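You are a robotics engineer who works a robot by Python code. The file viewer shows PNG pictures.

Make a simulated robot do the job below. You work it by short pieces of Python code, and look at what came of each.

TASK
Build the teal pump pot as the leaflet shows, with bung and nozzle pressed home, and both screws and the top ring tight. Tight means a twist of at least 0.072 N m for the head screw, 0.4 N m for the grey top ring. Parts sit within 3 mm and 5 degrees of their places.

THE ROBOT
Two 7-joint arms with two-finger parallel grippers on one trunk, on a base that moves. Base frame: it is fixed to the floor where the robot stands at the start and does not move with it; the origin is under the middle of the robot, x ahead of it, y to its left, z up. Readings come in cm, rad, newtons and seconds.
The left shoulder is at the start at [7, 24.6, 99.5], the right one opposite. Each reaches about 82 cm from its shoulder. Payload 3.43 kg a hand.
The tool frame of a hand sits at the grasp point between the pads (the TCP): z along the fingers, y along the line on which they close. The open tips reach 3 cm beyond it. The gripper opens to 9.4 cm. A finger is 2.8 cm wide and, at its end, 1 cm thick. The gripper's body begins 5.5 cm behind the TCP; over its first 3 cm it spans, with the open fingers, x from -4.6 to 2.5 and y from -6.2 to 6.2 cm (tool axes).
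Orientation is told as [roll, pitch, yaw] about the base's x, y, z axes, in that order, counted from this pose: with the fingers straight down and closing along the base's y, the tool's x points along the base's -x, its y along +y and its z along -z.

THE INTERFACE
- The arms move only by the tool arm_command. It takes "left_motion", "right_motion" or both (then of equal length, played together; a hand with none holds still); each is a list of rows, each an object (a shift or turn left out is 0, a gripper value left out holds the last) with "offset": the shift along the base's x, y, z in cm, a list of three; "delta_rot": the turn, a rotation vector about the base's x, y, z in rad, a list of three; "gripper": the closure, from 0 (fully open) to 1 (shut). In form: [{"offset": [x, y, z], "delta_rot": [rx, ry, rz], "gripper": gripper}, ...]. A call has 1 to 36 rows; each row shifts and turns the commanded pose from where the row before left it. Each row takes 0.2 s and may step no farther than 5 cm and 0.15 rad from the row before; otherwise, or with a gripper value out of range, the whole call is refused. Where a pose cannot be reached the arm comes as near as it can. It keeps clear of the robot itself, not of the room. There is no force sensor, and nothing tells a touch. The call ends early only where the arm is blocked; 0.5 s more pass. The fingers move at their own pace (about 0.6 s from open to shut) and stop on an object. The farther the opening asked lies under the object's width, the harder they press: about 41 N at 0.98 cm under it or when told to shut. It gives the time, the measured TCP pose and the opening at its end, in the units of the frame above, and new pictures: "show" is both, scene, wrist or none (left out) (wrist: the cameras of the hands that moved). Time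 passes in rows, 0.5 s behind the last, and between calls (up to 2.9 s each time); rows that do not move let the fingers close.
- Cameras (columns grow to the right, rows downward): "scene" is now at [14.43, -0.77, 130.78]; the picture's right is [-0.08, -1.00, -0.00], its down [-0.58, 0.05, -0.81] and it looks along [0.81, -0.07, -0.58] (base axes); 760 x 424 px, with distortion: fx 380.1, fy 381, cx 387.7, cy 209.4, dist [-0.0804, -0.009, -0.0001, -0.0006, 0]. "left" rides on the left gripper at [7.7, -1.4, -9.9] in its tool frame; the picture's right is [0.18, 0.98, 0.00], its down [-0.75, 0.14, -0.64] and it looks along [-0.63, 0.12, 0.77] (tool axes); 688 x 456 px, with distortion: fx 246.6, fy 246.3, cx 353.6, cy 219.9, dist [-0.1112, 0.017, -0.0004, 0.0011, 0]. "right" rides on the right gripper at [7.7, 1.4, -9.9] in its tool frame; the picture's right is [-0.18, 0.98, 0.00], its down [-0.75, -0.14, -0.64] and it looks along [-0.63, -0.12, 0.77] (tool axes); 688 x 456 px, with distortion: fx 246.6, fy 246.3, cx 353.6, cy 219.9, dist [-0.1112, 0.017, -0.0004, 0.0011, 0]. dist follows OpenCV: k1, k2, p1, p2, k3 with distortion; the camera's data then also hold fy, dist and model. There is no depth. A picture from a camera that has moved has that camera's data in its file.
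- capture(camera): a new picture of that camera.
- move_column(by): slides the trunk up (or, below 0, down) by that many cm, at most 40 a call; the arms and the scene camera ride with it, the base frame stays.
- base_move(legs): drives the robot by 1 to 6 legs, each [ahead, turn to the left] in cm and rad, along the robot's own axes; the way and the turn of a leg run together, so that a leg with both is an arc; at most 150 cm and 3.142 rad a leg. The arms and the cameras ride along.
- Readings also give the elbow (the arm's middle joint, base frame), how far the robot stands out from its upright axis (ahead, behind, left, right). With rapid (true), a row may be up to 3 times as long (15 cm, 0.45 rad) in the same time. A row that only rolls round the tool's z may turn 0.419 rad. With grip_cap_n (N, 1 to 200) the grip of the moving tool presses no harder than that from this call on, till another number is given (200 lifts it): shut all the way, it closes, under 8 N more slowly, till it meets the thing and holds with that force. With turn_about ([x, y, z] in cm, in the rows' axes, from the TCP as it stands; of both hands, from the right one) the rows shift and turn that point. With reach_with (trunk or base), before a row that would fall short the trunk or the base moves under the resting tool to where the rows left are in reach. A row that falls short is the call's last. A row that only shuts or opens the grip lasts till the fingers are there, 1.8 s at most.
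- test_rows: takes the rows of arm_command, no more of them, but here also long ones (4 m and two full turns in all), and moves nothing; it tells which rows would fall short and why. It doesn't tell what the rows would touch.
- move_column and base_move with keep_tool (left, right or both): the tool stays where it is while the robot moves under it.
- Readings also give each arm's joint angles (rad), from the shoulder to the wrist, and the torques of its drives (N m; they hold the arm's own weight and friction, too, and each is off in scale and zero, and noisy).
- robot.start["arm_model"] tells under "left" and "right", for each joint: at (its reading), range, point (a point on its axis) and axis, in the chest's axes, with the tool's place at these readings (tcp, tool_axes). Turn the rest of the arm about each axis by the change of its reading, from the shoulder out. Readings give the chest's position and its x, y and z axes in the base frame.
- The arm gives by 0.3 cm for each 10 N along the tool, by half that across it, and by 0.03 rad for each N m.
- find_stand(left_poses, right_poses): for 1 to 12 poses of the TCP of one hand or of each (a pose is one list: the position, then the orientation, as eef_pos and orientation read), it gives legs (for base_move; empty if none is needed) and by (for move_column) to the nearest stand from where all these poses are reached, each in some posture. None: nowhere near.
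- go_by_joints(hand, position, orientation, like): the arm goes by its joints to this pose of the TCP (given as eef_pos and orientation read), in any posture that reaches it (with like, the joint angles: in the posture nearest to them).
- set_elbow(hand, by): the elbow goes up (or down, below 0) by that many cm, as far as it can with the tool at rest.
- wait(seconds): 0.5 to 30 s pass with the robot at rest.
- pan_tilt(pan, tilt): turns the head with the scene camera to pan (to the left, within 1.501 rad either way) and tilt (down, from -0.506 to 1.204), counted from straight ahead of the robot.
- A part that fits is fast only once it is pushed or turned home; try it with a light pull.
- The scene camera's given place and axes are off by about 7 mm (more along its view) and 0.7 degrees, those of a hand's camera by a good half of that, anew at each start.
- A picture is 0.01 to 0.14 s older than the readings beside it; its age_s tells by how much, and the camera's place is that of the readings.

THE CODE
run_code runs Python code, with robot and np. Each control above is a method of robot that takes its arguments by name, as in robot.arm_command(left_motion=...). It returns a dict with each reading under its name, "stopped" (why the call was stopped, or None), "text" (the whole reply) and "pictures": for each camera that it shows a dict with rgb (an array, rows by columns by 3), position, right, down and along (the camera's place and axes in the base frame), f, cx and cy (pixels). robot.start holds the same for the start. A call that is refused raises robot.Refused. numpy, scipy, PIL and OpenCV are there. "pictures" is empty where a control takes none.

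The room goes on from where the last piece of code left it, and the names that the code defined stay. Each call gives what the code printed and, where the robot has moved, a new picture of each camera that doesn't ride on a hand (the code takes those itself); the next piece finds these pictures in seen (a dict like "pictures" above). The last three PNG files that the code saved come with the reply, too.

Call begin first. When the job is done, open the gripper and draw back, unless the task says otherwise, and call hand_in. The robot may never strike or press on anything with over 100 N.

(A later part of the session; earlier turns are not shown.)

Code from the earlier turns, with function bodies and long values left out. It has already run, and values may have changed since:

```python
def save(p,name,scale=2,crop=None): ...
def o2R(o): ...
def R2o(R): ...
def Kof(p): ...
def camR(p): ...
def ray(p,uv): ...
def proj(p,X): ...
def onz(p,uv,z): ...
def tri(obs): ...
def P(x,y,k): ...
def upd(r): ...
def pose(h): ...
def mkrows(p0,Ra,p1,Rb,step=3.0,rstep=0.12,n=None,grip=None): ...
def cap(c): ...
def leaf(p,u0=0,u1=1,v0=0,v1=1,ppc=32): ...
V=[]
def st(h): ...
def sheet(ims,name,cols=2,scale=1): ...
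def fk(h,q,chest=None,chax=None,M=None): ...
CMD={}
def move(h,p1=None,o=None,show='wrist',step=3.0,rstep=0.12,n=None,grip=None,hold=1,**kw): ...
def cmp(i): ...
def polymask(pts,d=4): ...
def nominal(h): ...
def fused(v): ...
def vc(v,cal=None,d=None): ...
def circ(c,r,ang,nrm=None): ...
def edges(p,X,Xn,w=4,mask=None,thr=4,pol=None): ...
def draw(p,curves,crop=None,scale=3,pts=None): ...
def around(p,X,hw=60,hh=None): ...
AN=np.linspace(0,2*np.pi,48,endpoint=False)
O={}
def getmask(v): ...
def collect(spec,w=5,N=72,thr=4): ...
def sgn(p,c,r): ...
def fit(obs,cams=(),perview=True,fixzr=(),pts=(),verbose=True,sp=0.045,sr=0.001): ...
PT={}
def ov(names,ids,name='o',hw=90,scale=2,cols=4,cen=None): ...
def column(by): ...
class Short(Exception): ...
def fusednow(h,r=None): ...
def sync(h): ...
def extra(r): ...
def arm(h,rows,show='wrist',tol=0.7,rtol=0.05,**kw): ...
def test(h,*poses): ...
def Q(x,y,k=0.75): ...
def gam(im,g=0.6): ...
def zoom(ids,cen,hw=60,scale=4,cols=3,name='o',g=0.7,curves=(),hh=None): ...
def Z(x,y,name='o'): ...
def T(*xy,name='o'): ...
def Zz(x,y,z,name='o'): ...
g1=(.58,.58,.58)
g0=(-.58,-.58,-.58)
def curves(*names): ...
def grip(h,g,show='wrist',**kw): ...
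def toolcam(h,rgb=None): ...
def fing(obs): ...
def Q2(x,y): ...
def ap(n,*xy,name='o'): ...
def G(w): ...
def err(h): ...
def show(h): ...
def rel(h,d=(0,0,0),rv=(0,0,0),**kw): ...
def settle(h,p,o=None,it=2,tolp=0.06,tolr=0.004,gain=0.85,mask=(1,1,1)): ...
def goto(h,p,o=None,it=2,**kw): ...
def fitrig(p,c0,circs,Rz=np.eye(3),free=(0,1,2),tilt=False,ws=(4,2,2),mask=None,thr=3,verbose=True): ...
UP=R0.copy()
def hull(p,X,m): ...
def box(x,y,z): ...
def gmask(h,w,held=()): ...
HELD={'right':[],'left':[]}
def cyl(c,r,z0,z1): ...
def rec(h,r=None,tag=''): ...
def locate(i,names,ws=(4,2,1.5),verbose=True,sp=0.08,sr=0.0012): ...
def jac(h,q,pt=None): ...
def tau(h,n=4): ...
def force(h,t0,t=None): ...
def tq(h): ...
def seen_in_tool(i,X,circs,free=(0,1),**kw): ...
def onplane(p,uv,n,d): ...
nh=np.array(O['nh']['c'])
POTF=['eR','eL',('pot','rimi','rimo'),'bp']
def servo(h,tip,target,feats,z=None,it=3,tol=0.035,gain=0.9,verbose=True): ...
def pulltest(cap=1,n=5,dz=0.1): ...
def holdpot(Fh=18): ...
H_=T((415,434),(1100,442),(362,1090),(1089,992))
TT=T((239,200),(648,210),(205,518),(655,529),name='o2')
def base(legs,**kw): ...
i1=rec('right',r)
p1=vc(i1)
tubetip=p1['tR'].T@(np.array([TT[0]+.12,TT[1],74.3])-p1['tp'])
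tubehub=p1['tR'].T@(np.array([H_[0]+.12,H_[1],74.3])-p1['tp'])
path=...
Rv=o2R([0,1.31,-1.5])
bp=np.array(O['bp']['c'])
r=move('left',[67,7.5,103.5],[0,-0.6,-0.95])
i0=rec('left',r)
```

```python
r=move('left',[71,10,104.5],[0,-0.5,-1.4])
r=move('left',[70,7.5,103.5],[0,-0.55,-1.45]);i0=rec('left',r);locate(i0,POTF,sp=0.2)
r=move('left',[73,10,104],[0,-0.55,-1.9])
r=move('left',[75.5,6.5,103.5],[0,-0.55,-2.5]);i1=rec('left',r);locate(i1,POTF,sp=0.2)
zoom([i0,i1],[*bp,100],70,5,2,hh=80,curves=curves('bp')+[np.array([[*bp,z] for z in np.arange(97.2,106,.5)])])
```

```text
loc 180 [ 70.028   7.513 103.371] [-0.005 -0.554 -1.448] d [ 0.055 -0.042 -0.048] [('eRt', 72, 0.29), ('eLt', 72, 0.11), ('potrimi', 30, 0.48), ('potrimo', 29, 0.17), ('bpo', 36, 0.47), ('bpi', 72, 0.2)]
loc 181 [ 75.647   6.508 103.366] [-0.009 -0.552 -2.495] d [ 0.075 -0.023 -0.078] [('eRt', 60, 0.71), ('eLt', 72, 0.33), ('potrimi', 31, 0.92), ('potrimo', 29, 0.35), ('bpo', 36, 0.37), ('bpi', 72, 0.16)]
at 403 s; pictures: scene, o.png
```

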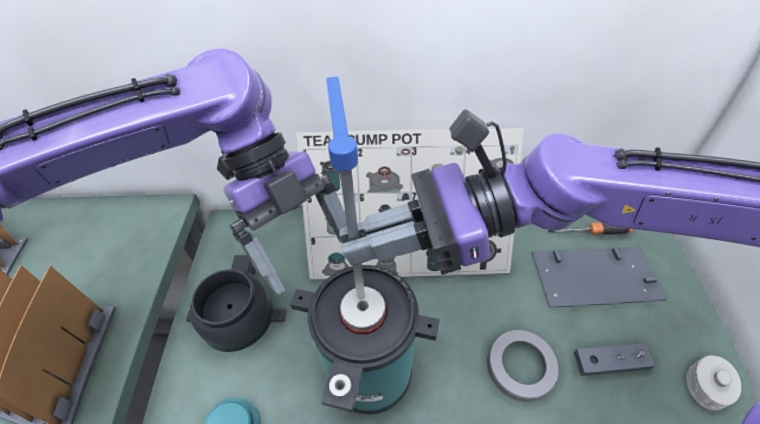

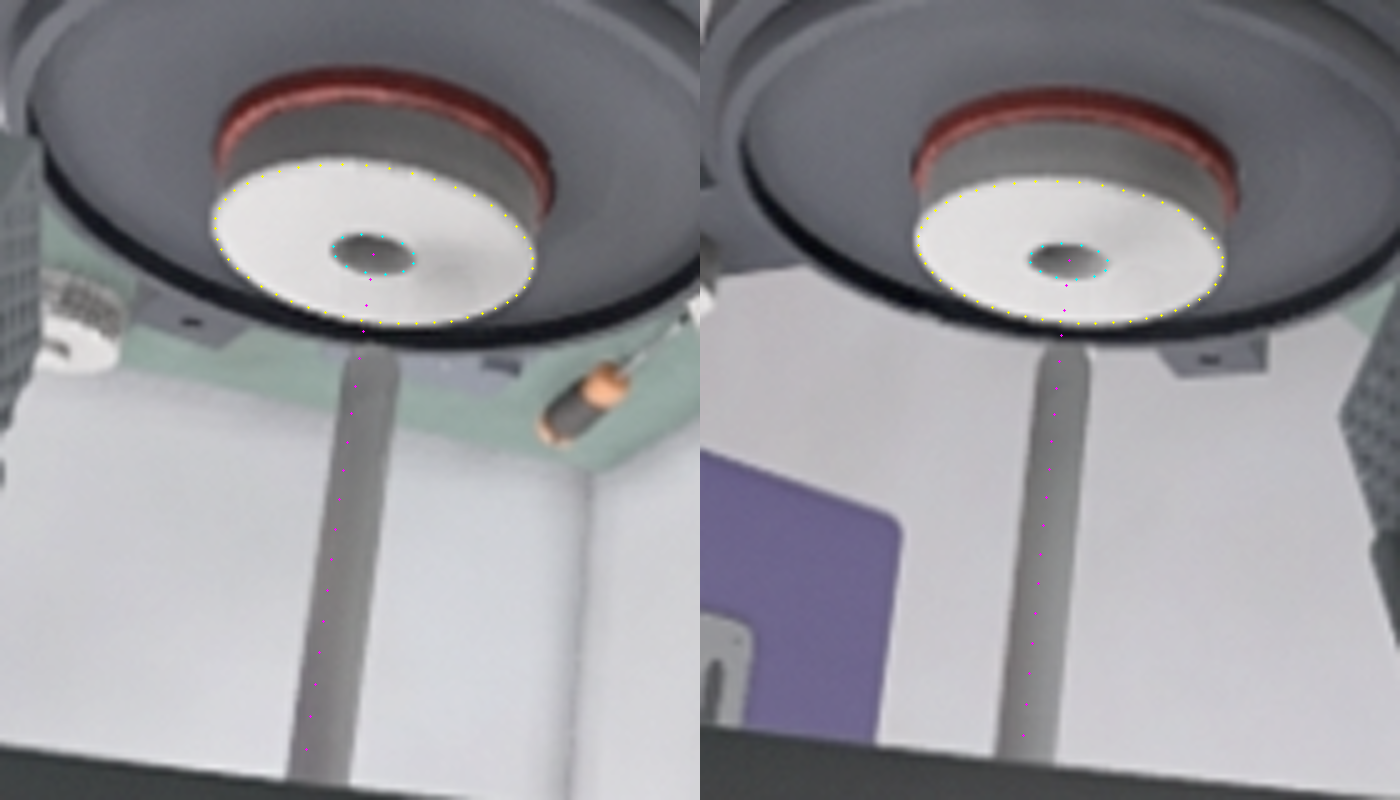

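```python
def axis2(segs,zs,name='o'):
    # each seg: two picked points on the axis in one view -> plane; intersect with z levels
    pl=[]
    for a,b in segs:
        i,u=Z(*a,name);_,v=Z(*b,name);p=vc(i);n=np.cross(ray(p,u),ray(p,v));n/=np.linalg.norm(n);pl.append((n,n@p['position']))
    out=[]
    for z in zs:
        A=np.array([n[:2] for n,d in pl]);b=np.array([d-n[2]*z for n,d in pl]);out.append(np.r_[np.linalg.lstsq(A,b,rcond=None)[0],z])
    return np.array(out)
ax=axis2([((370,380),(321,760)),((1062,380),(1026,750))],[99,106]);print(ax,(ax[1]-ax[0])/7)
d=bp-ax[0,:2];print(d)
r=rel('right',[d[0],d[1],-1.2],step=0.5);t0=tq('right');i2=rec('left');V[i2]['d']=V[i1]['d'].copy()
ids=[i2]
for k in range(3):
    r=rel('right',[0,0,-0.5],step=0.25);F=force('right',t0);print(err('right')[0],F[:3])
    if F[2]>5: break
i2=rec('left');V[i2]['d']=V[i1]['d'].copy();ids.append(i2)
zoom(ids,[*bp,100],70,5,2,hh=80,curves=curves('bp')+[np.array([[*bp,z] for z in np.arange(97.2,106,.5)])])
```

```text
[[ 70.379   0.07   99.   ]
 [ 70.386   0.098 106.   ]] [0.001 0.004 1.   ]
[-0.219 -0.105]
[ 0.182 -0.082  0.228] [-2.412 -3.257 -0.566]
[ 0.175 -0.116  0.214] [-3.445 -3.662 -0.739]
[ 0.254 -0.12   0.097] [-3.654 -4.493  0.16 ]
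at 406 s; pictures: scene, o.png
```

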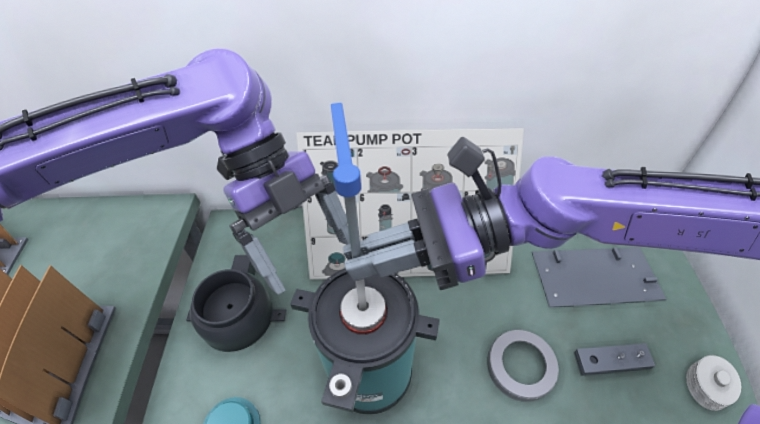

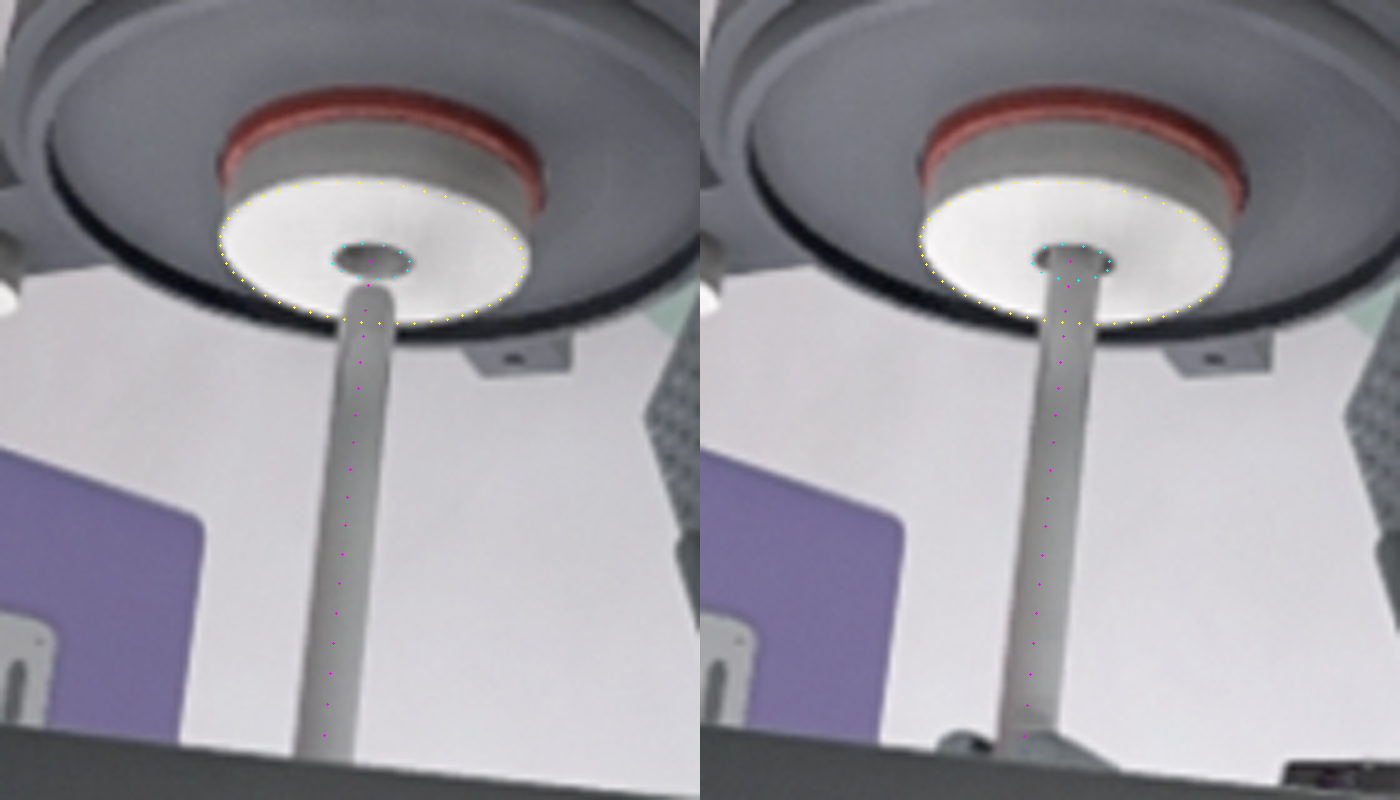

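```python
r=move('left',[76,14,108],[0,-0.2,-2.5])
for k in range(5):
    r=rel('right',[0,0,-1.1],step=0.4);F=force('right',t0);print(err('right')[0],F[:3])
    if F[2]>5: break
pR,RR=fusednow('right');hubb=pR+RR@tubehub;print('hub bottom',hubb,'arm dir',RR[:,1])
ya=np.arctan2(RR[1,1],RR[0,1])-np.pi;print(ya)
r=move('left',[74,14,122],[0,0,-2.7],grip=G(4.6))
r=move('left',[*bp,hubb[2]+1.6+5.5],[0,0,ya]);i0=rec('left',r);st('left');show('left')
zoom([i0],[*bp,hubb[2]+1.6],120,3.5,1,hh=130,curves=[circ([*bp,hubb[2]+1.6],1.1,AN[::2])])
```

```text
[ 0.201 -0.022  0.159] [ 2.002  0.863 -0.899]
[ 0.266 -0.025  0.1  ] [ 1.915 -0.001 -2.124]
[ 0.245 -0.022  0.135] [ 2.512  0.53  -2.211]
[ 0.214 -0.024  0.12 ] [ 1.543 -0.346 -1.342]
[ 0.172 -0.077  0.06 ] [ 2.991  1.849 -1.378]
hub bottom [ 70.09   -0.162 112.846] arm dir [0.997 0.072 0.002]
-3.0696916741299085
left [70.29, -0.2, 119.9] [-0.006, -0.001, -3.067] w 4.62 q [2.421, 0.323, 1.466, 1.634, -0.038, -2.1, -1.035] t 416.1 [("left joints allow a turn about the tool's z of", [2.793, -4.538])]
left at [ 70.288  -0.162 119.922] [-0.006 -0.002 -3.068] err [ 0.128 -0.127 -0.024] [0.005 0.002 0.001] w 4.62 t 416.1
at 416 s; pictures: scene, o.png
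```

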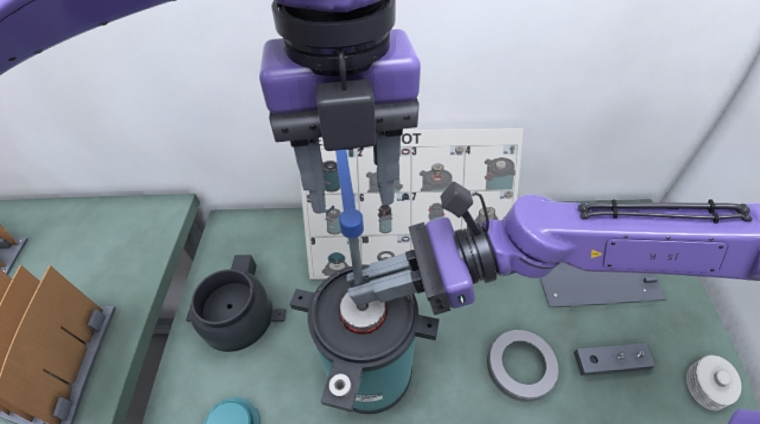

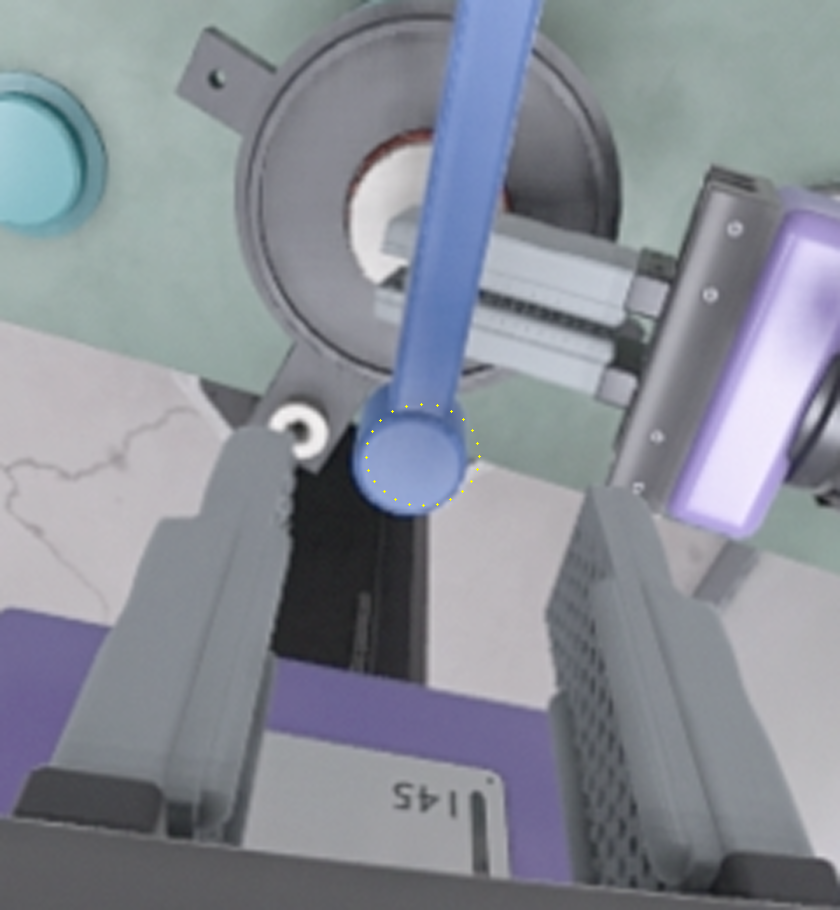

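```python
r=rel('left',[-0.1,0.25,-2.2],step=1);i1=rec('left',r)
r=rel('left',[-3,0,0.5],step=1.5);i2=rec('left',r)
r=rel('left',[3,0,-0.5],step=1.5);i3=rec('left',r)
zoom([i0,i1,i2,i3],[*bp,hubb[2]+1.6],40,6,4,hh=60)
```

```text
at 419 s; pictures: scene, o.png
```

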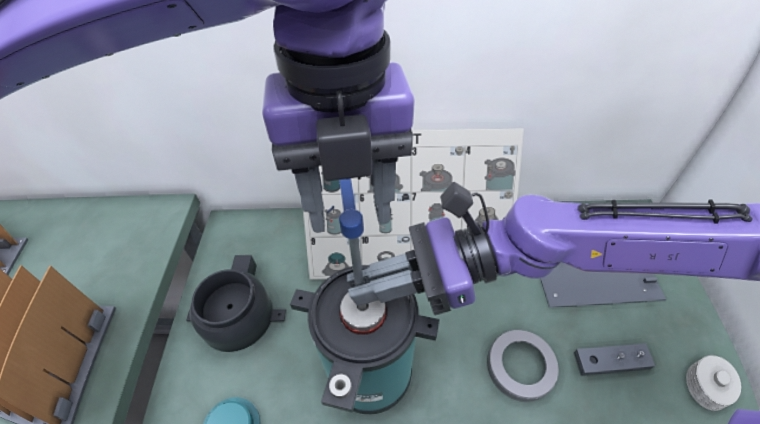

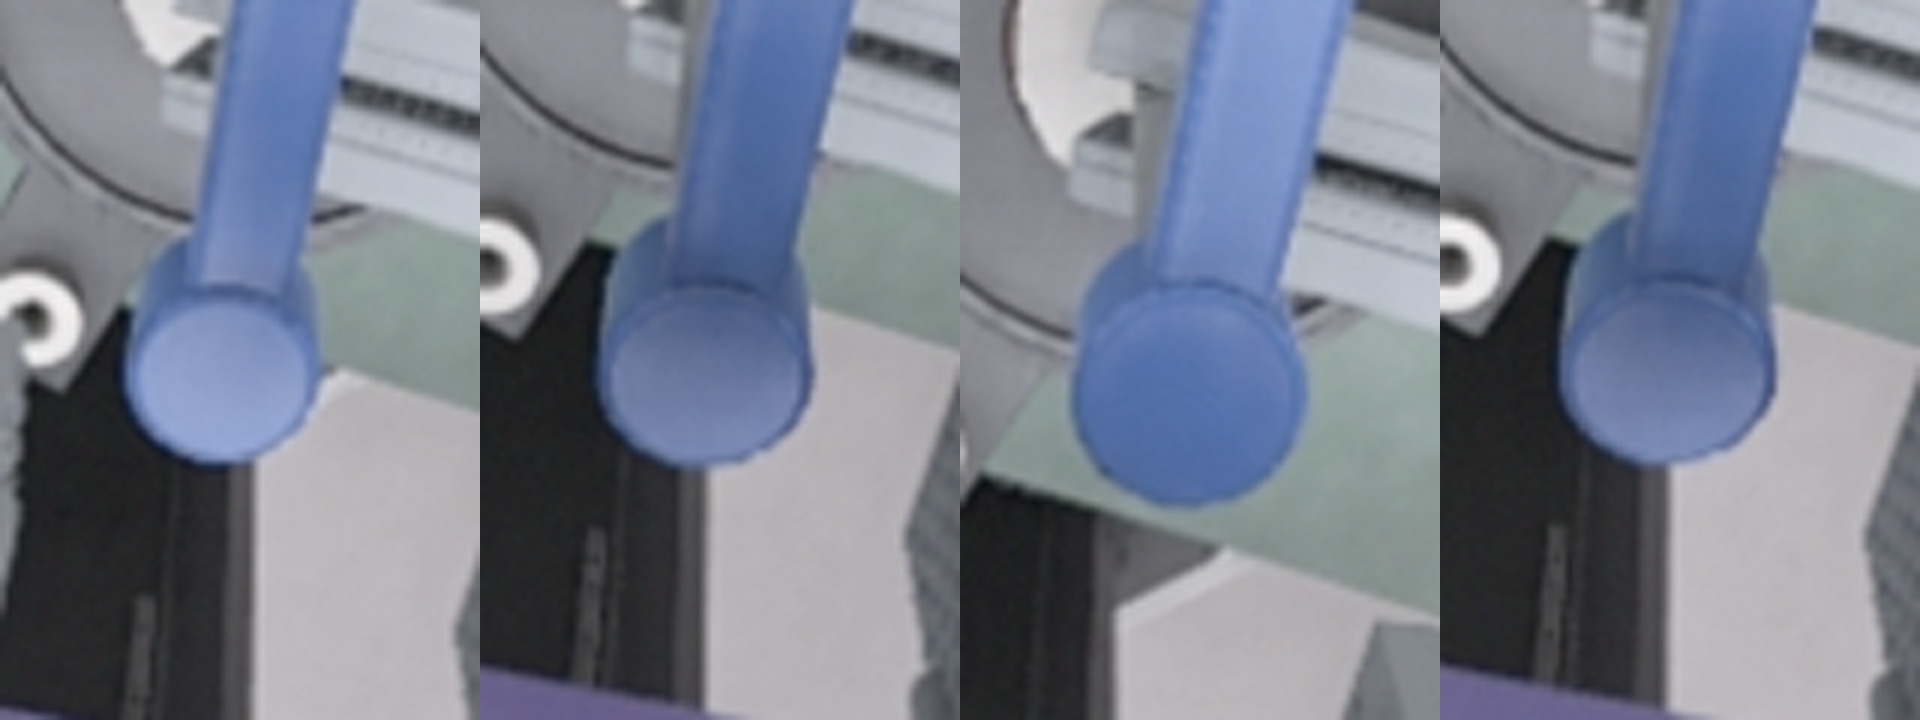

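```python
hb=T((222,375),(706,374),(1188,394),(1668,371))
hb2=Zz(1668,371,114.55);print(hb2)
tp=vc(i3)['tp'];print(tp)
r=rel('left',[hb2[0]-tp[0],hb2[1]-tp[1],116.25-tp[2]],step=0.6);i0=rec('left',r);show('left')
tl=toolcam('left',V[i0]['rgb'])
c,_=fitrig(tl,[0,0,1.7],[(0,1.08,None,'far')],UP,free=(0,1),thr=2)
sheet([draw(tl,[circ([0,0,1.7],1.08,AN[::2]),circ(c,1.08,AN[::2])],(280,90,440,240),5)],'o',1)
```

```text
[ 69.698   0.058 113.934] [0.9 0.4 1.1 0.7]
[ 70.125   0.14  114.55 ]
[ 70.145   0.163 117.689]
left at [ 70.09    0.096 116.228] [-0.005  0.    -3.066] err [ 0.05  -0.096 -0.08 ] [0.005 0.    0.004] w 4.62 t 420.3
fitrig [-0.124 -0.014  1.7  ] axis [ 0.  0. -1.] n [45] res 0.1
at 420 s; pictures: scene, o.png
```

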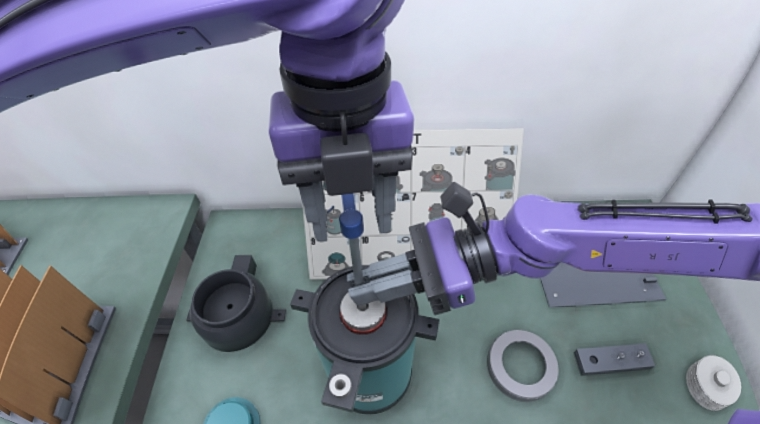

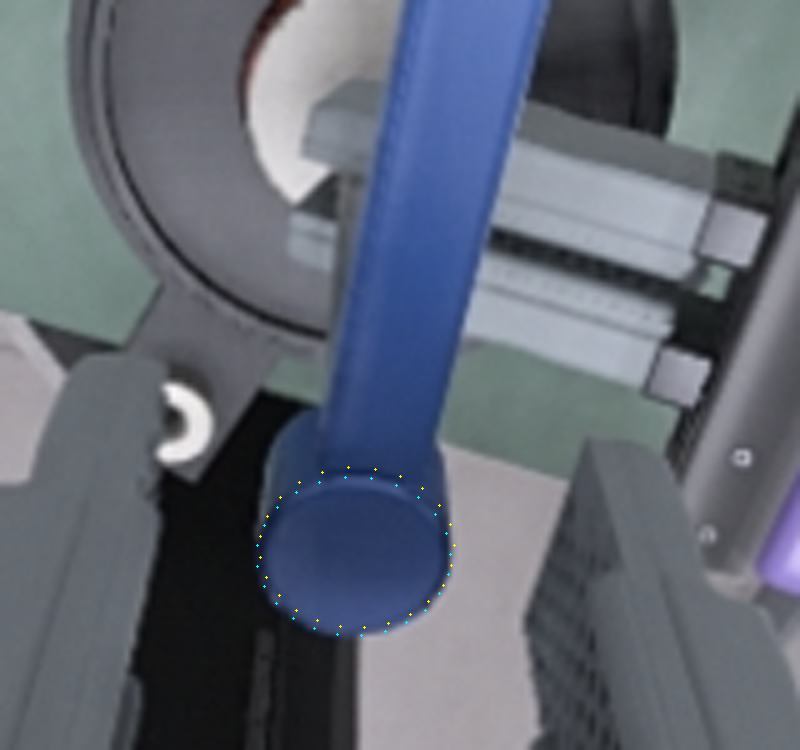

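```python
r=rel('left',[-0.03,0,-0.2]);r=grip('left',1,grip_cap_n=200);r=rel('left',hold=4);i0=rec('left',r);show('left')
if 1.8<r['left_grip_width']<2.4:
    r=grip('right',G(3.5));r=rel('right',[0,-7,1.5],step=1.5);r=move('right',[70,-22,108]);r=move('right',[68,-30,108],[0,0.3,-0.8],grip=0)
i1=rec('left');HELD['left']=[cyl([0,0],1.2,1.3,3.2),box((0,11),(-.8,.8),(1.3,4.5)),cyl([0,0],.6,3,19)];V[i1]['mask']=gmask('left',2.1,HELD['left'])
tp,tR=locate(i1,POTF+['nz'][:0],sp=0.2)
sheet([i0,i1],'r')
```

```text
grip 1 -> 2.04
left at [ 70.046   0.104 116.044] [-0.003 -0.002 -3.067] err [ 0.036 -0.088 -0.064] [0.003 0.002 0.003] w 2.04 t 422.9
grip 0.6276595744680851 -> 3.48
loc 190 [ 70.169   0.145 116.035] [-0.001 -0.001 -3.067] d [ 0.073  0.002 -0.001] [('eRt', 72, 0.12), ('eLt', 71, 0.37), ('potrimi', 24, 0.35), ('potrimo', 20, 0.22), ('bpo', 11, 0.44)]
at 430 s; pictures: scene, r.png
```

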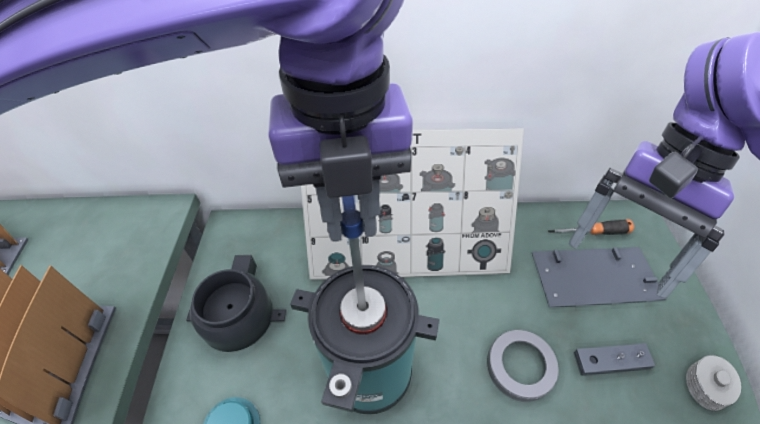

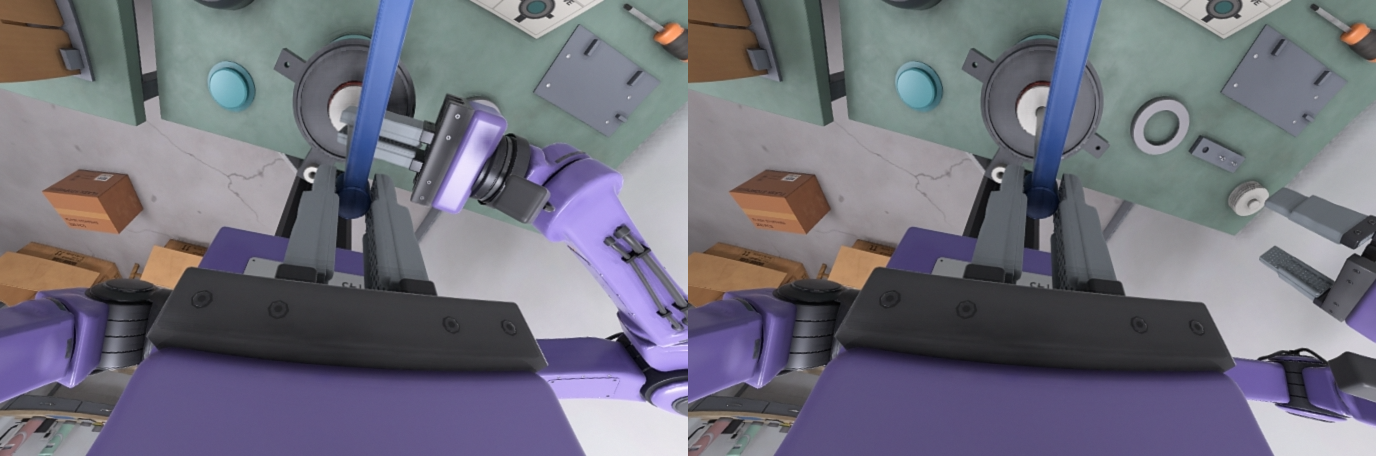

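```python
r=rel('left',[0,-0.15,-0.5],step=0.3);t0=tq('left')
psi=np.arctan2(-(nh-bp)[1],-(nh-bp)[0]);print(psi)
p0=CMD['left'][0].copy()
for k,y in enumerate(np.linspace(ya,psi,5)[1:]):
    r=move('left',p0-[0,0,1.0*(k+1)],[0,0,y],rstep=0.12);i1=rec('left',r);tp,tR=locate(i1,POTF,verbose=False,sp=0.15);print(tp,R2o(tR))
    d=bp-tp[:2]
    if np.abs(d).max()>0.08: p0[:2]+=d*0.7;rel('left',[d[0]*.7,d[1]*.7,0])
t0=tq('left')
for k in range(4):
    r=rel('left',[0,0,-2.0],step=0.7);i1=rec('left',r);tp,tR=locate(i1,POTF,verbose=False,sp=0.15);F=force('left',t0);print(tp,R2o(tR),F[:3])
    if F[2]>8:break
r=move('right',[62,-16,104],[0,-0.2,0.8])
r=move('right',[59.5,-5.5,100.5],[0,-0.55,1.35],step=2);i2=rec('right',r);show('right')
sheet([i1,i2],'r')
```

```text
-0.3222049414584606
[ 70.136   0.042 114.501] [-0.006 -0.003 -2.38 ]
[ 70.179   0.019 113.456] [-0.005 -0.004 -1.69 ]
[ 70.081   0.077 112.523] [-0.006 -0.004 -1.003]
[ 70.167  -0.121 111.452] [-0.002  0.002 -0.323]
[ 70.104   0.001 109.574] [-0.005  0.001 -0.32 ] [-1.777  0.028  1.665]
[ 70.162  -0.018 107.46 ] [-0.005  0.002 -0.319] [-1.035  0.779  0.341]
[ 70.139  -0.03  105.473] [-0.004  0.001 -0.319] [1.063 0.97  1.984]
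[ 70.11   -0.011 103.454] [-0.005  0.002 -0.319] [-0.327  1.891  1.305]
TEXT ['right hand out of reach, approached as far as the arm can: row 11 (row 11: joint 4 at its end (1 is at the shoulder); short by 0.9 cm and 0.087 rad)']
STOPPED/short None [ 1.866 -3.722  1.142] [-0.004  0.153 -0.408]
right [63.86, -19.7, 105.16] [0.082, -0.072, 0.381] w 9.39 q [2.416, 1.293, 1.243, 2.506, -0.424, -1.916, 1.443] t 445.2 [("right joints allow a turn about the tool's z of", [1.745, -5.061])]
Traceback (most recent call last):
  File "code70", line 13, in <module>
    r=move('right',[62,-16,104],[0,-0.2,0.8])
  File "code11", line 25, in move
    r=arm(h,rows,show,**kw)
  File "code16", line 29, in arm
    print('STOPPED/short',out['stopped'],pm-p,Rot.from_matrix(Rm@R.T).as_rotvec());sync(h);st(h);raise Short()
                                                                                                 ^^^^^^^^^^^^^
Short
at 445 s; pictures: scene
```

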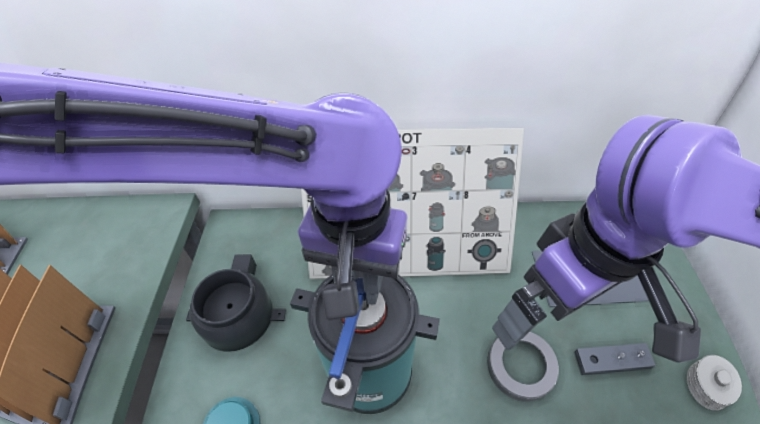

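```python
r=move('right',[69,-20,104],[0,-0.1,1.0])
r=move('right',[66,-14,101],[0,-0.5,1.9],step=2);i2=rec('right',r);show('right')
O['np']={'c':list(nh),'k':{'o':[96.78,1.195,g0,'far'],'i':[96.78,0.579,g1]}}
locate(i2,POTF,sp=0.2)
i3=rec('scene')
vl=[np.array([[*nh,z] for z in np.arange(96.8,101,.4)])]
zoom([i2],[*nh,98],50,7,1,hh=45,curves=curves('np')+vl)
zoom([i3],[*nh,98],40,9,1,'o2',hh=40,curves=curves('np')+vl)
```

```text
right at [ 66.127 -14.081 101.027] [ 0.002 -0.504  1.893] err [ 0.127 -0.081  0.027] [ 0.003  0.003 -0.006] w 9.39 t 449.2
loc 199 [ 66.184 -13.861 100.927] [ 0.003 -0.503  1.892] d [ 0.059  0.22  -0.1  ] [('eRt', 72, 0.08), ('potrimi', 15, 0.96), ('potrimo', 17, 0.22), ('bpo', 23, 0.32), ('bpi', 72, 0.21)]
at 449 s; pictures: scene, o.png, o2.png
```

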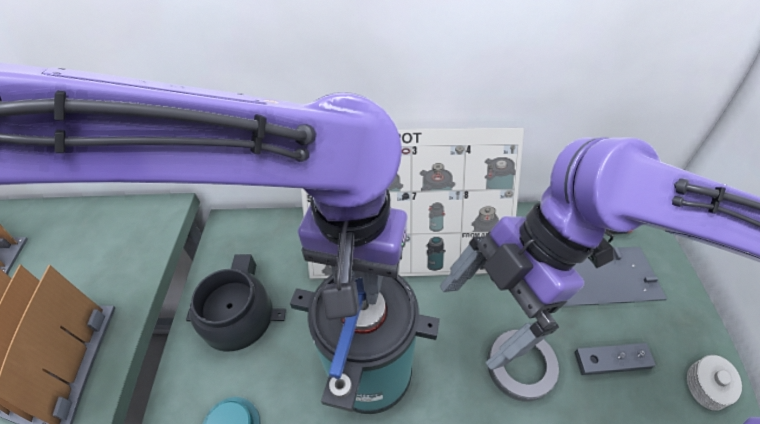

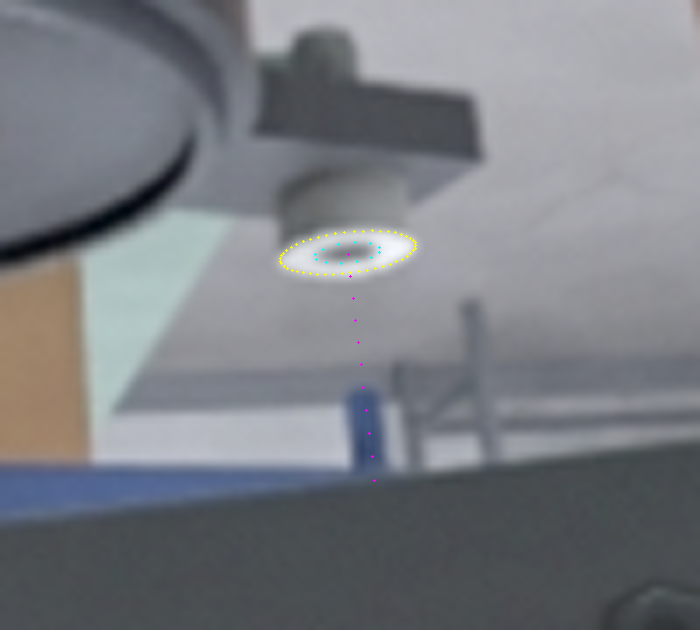

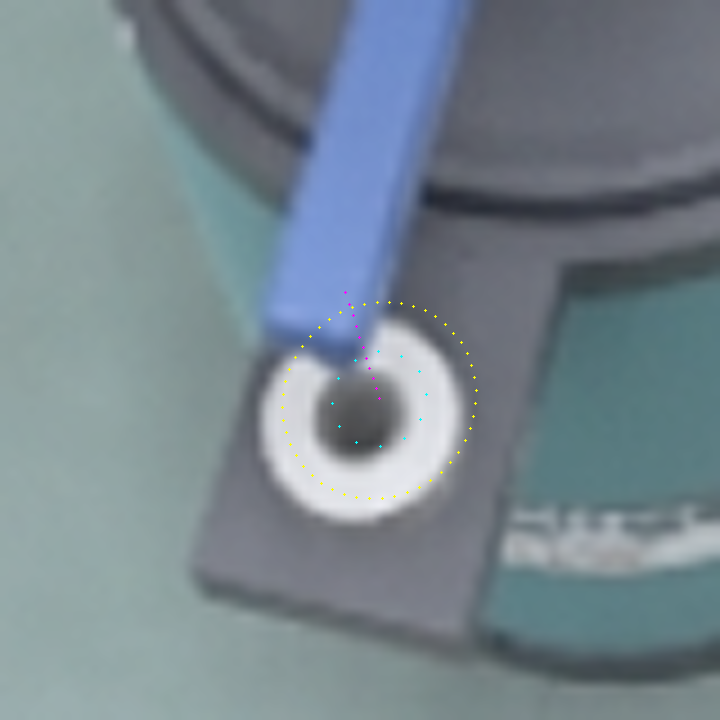

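```python
r=rel('left',[0,0,-1.8],step=0.6);t0=tq('left');ids=[rec('right')];V[ids[-1]]['d']=V[i2]['d']
for k in range(7):
    r=rel('left',[0,0,-0.25],step=0.25);i1=rec('left',r);tp,tR=locate(i1,POTF,verbose=False,sp=0.15);F=force('left',t0);print(tp,err('left')[0],F[:3])
    if F[2]>5.5:break
ids.append(rec('right'));V[ids[-1]]['d']=V[i2]['d']
zoom(ids,[65,1.5,97.5],100,6,1,hh=35)
```

```text
[ 70.163  -0.071 101.539] [ 0.129 -0.04  -0.026] [0.455 0.666 0.986]
[ 70.16   -0.008 101.195] [ 0.136 -0.004 -0.131] [ 1.389  0.653 -0.59 ]
[ 70.168  -0.024 100.976] [ 0.116 -0.052 -0.138] [ 1.    -0.173  1.52 ]
[ 70.165  -0.035 100.751] [ 0.105 -0.07  -0.055] [ 1.135 -0.664  0.888]
[ 70.086  -0.048 100.479] [ 0.046 -0.074 -0.044] [0.395 0.424 1.444]
[ 70.105  -0.05  100.422] [ 0.092 -0.052  0.198] [0.762 0.788 6.58 ]
at 453 s; pictures: scene, o.png
```

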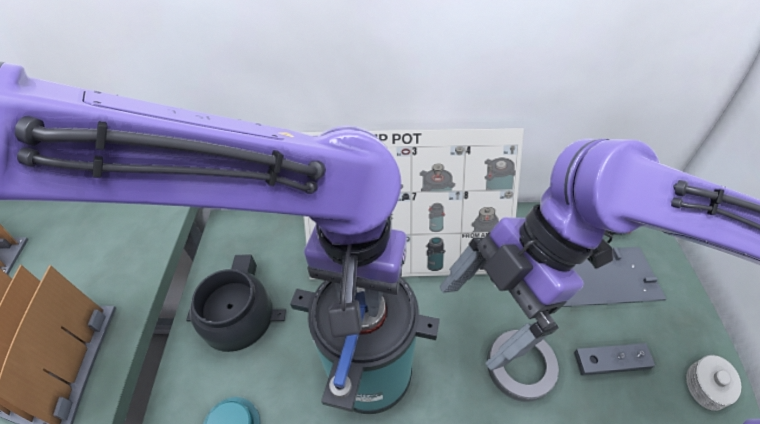

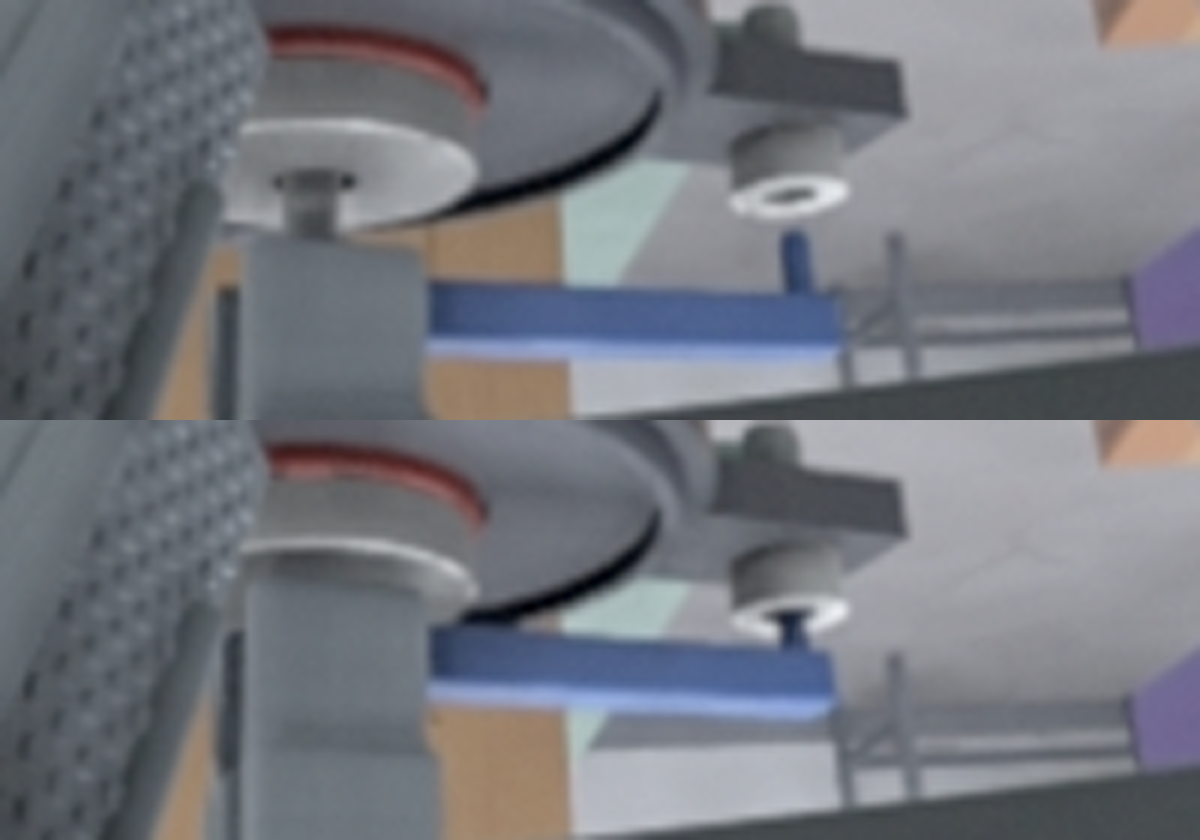

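```python
r=rel('left',[0,0,0.15]);r=grip('left',G(4.2));HELD['left']=[]
r=rel('left',[0,0,5],step=1.5);i0=rec('left',r)
r=move('left',[76,16,108],[0,0,-0.5],grip=0)
r=move('right',[67,-8,103],[0,-0.7,1.6],step=2);i1=rec('right',r);locate(i1,['eR',('pot','rimi','rimo'),('bp','o')],sp=0.2)
zoom([i1],[66,1.5,97.5],130,5,1,hh=55)
zoom([i0],[66,1.5,97.5],150,3,1,'o2',hh=130)
```

```text
grip 0.5531914893617021 -> 4.23
loc 210 [ 67.126  -7.969 102.967] [ 0.006 -0.704  1.6  ] d [-0.043  0.1   -0.002] [('eRt', 72, 0.61), ('potrimi', 18, 0.91), ('potrimo', 29, 0.39), ('bpo', 19, 0.73)]
at 459 s; pictures: scene, o.png, o2.png
```

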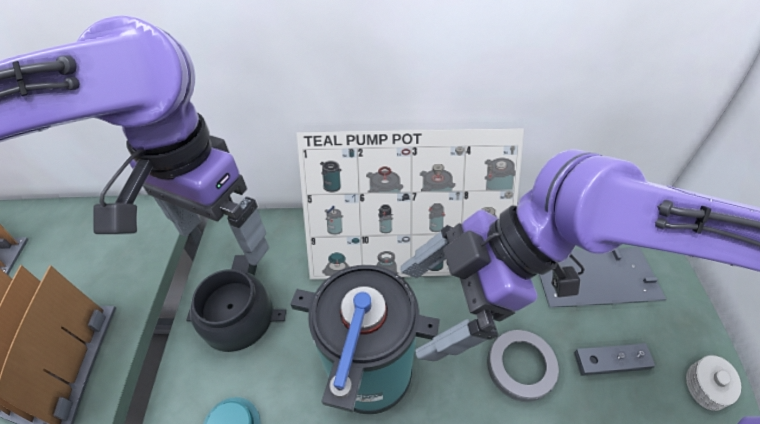

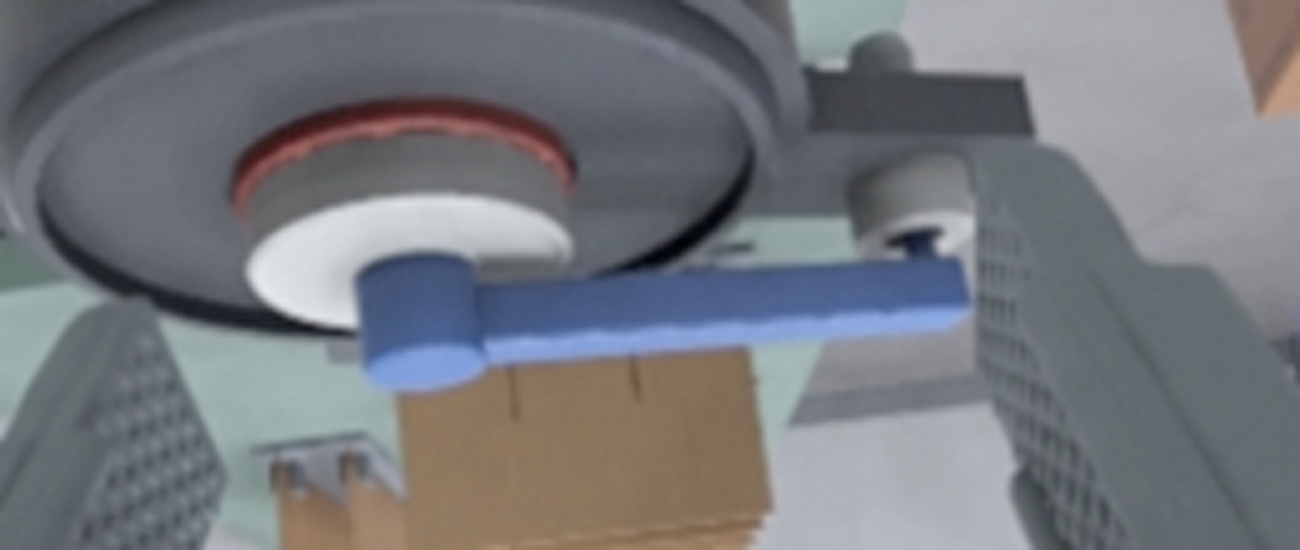

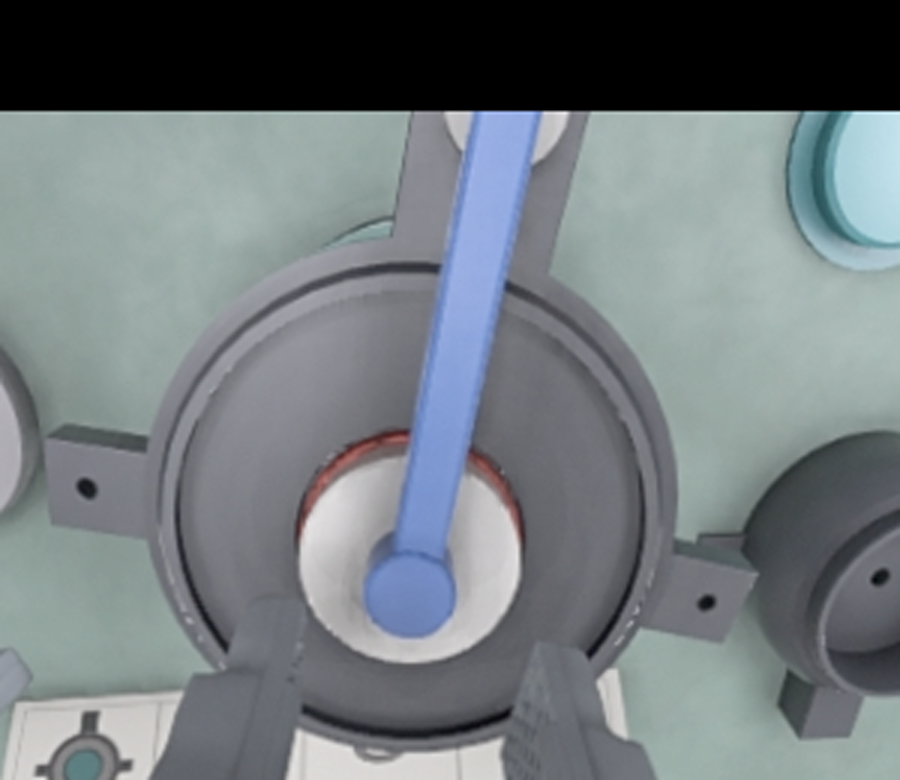

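```python
r=move('right',[70,-24,106],[0,-0.2,1.3])
hc=np.array(O['hd']['c']);yh=np.arctan2(*(PT['hL']-PT['hR'])[[1,0]])-np.pi/2;print(yh)
r=move('left',[*hc,92],[0,0,yh],grip=G(6.0))
r=move('left',[*hc,85.5],step=2);i0=rec('left',r)
O['hR']={'c':list(PT['hR'][:2]),'k':{'t':[72.6,0.3,g1]}};O['hL']={'c':list(PT['hL'][:2]),'k':{'t':[72.6,0.3,g1]}}
tp,tR=locate(i0,[('hd','ni','well')],sp=0.2)
r=rel('left',[hc[0]-tp[0],hc[1]-tp[1],82.25-tp[2]],step=1);i1=rec('left',r);tp,tR=locate(i1,[('hd','ni','well')],sp=0.2)
zoom([i0,i1],[355,150],190,2,2,hh=140,g=0.5)
```

```text
-0.0782544468532107
loc 211 [82.937 25.549 85.369] [ 0.002  0.001 -0.082] d [-0.024 -0.     0.112] [('hdni', 51, 0.18), ('hdwell', 27, 0.29)]
loc 212 [82.82  25.463 82.196] [ 0.002  0.    -0.082] d [-0.009 -0.035  0.036] [('hdni', 45, 0.18), ('hdwell', 14, 0.81)]
at 466 s; pictures: scene, o.png
```

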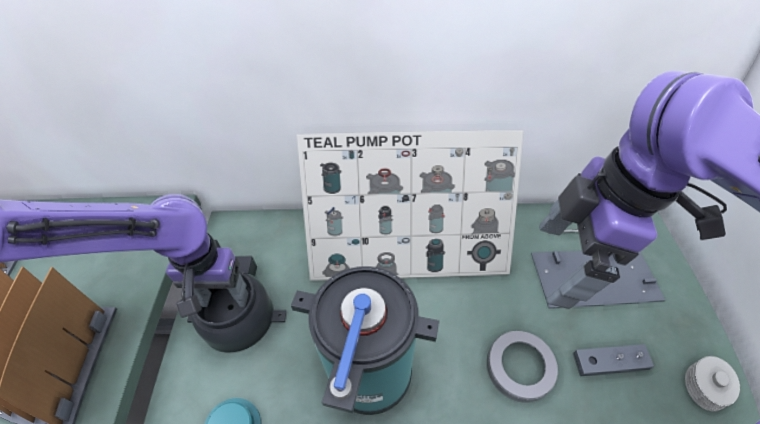

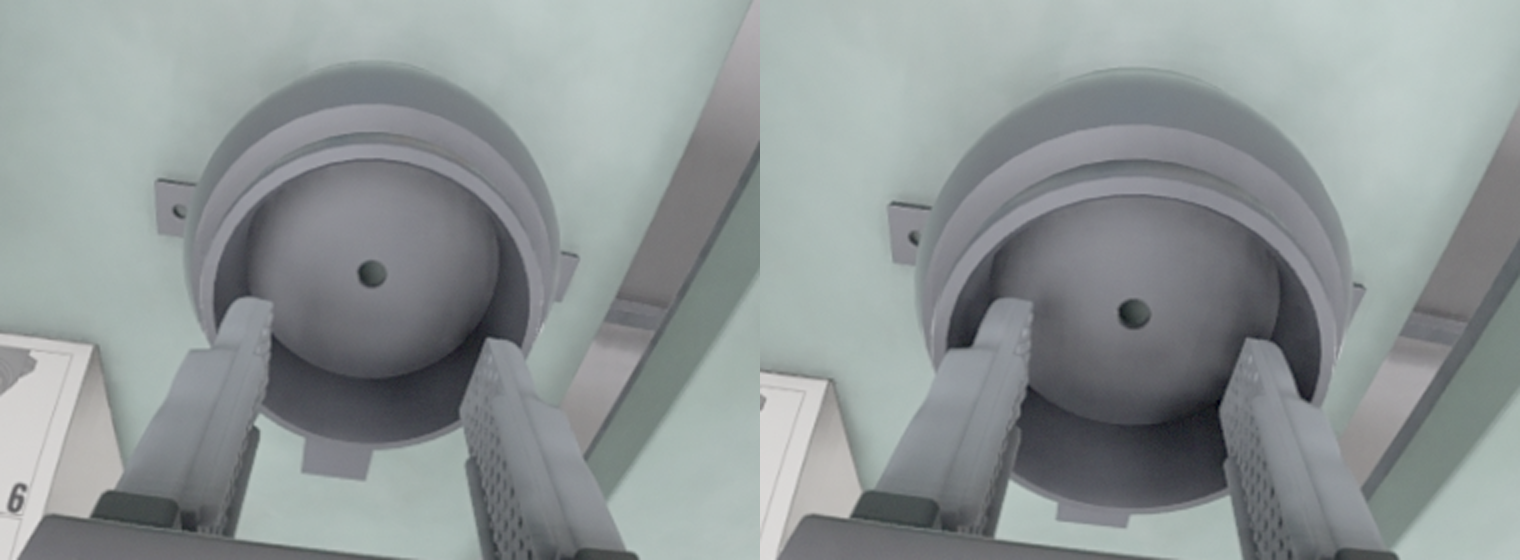

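```python
r=rel('left',[0.04,0.03,0])
for w in (7.2,7.9,8.6,9.3): r=grip('left',G(w))
r=rel('left',hold=3);i0=rec('left',r);t0=tq('left')
HD=[(0,5.093,g1,None),(-4.37,4.976,g0,'far')]
def headin(i,c=[0,0,1.45],tilt=False):
    return fitrig(toolcam('left',V[i]['rgb']),c,HD,UP,mask=V[i]['mask'],thr=2,tilt=tilt)
c,_=headin(i0)
r=rel('left',[0,0,1.2],step=0.3);i1=rec('left',r);c,_=headin(i1,c);print(force('left',t0),r['left_grip_width'])
zoom([i0,i1],[355,150],190,2,2,hh=140,g=0.5)
```

```text
grip 0.23404255319148937 -> 7.2
grip 0.15957446808510634 -> 7.72
grip 0.08510638297872353 -> 7.99
grip 0.010638297872340385 -> 8.09
fitrig [0.011 0.017 1.52 ] axis [ 0.  0. -1.] n [58, 26] res 0.1
fitrig [0.011 0.016 1.522] axis [ 0.  0. -1.] n [59, 28] res 0.11
[-1.352 -0.34  -4.615  0.053 -0.388  0.041] 8.09
at 481 s; pictures: scene, o.png
```

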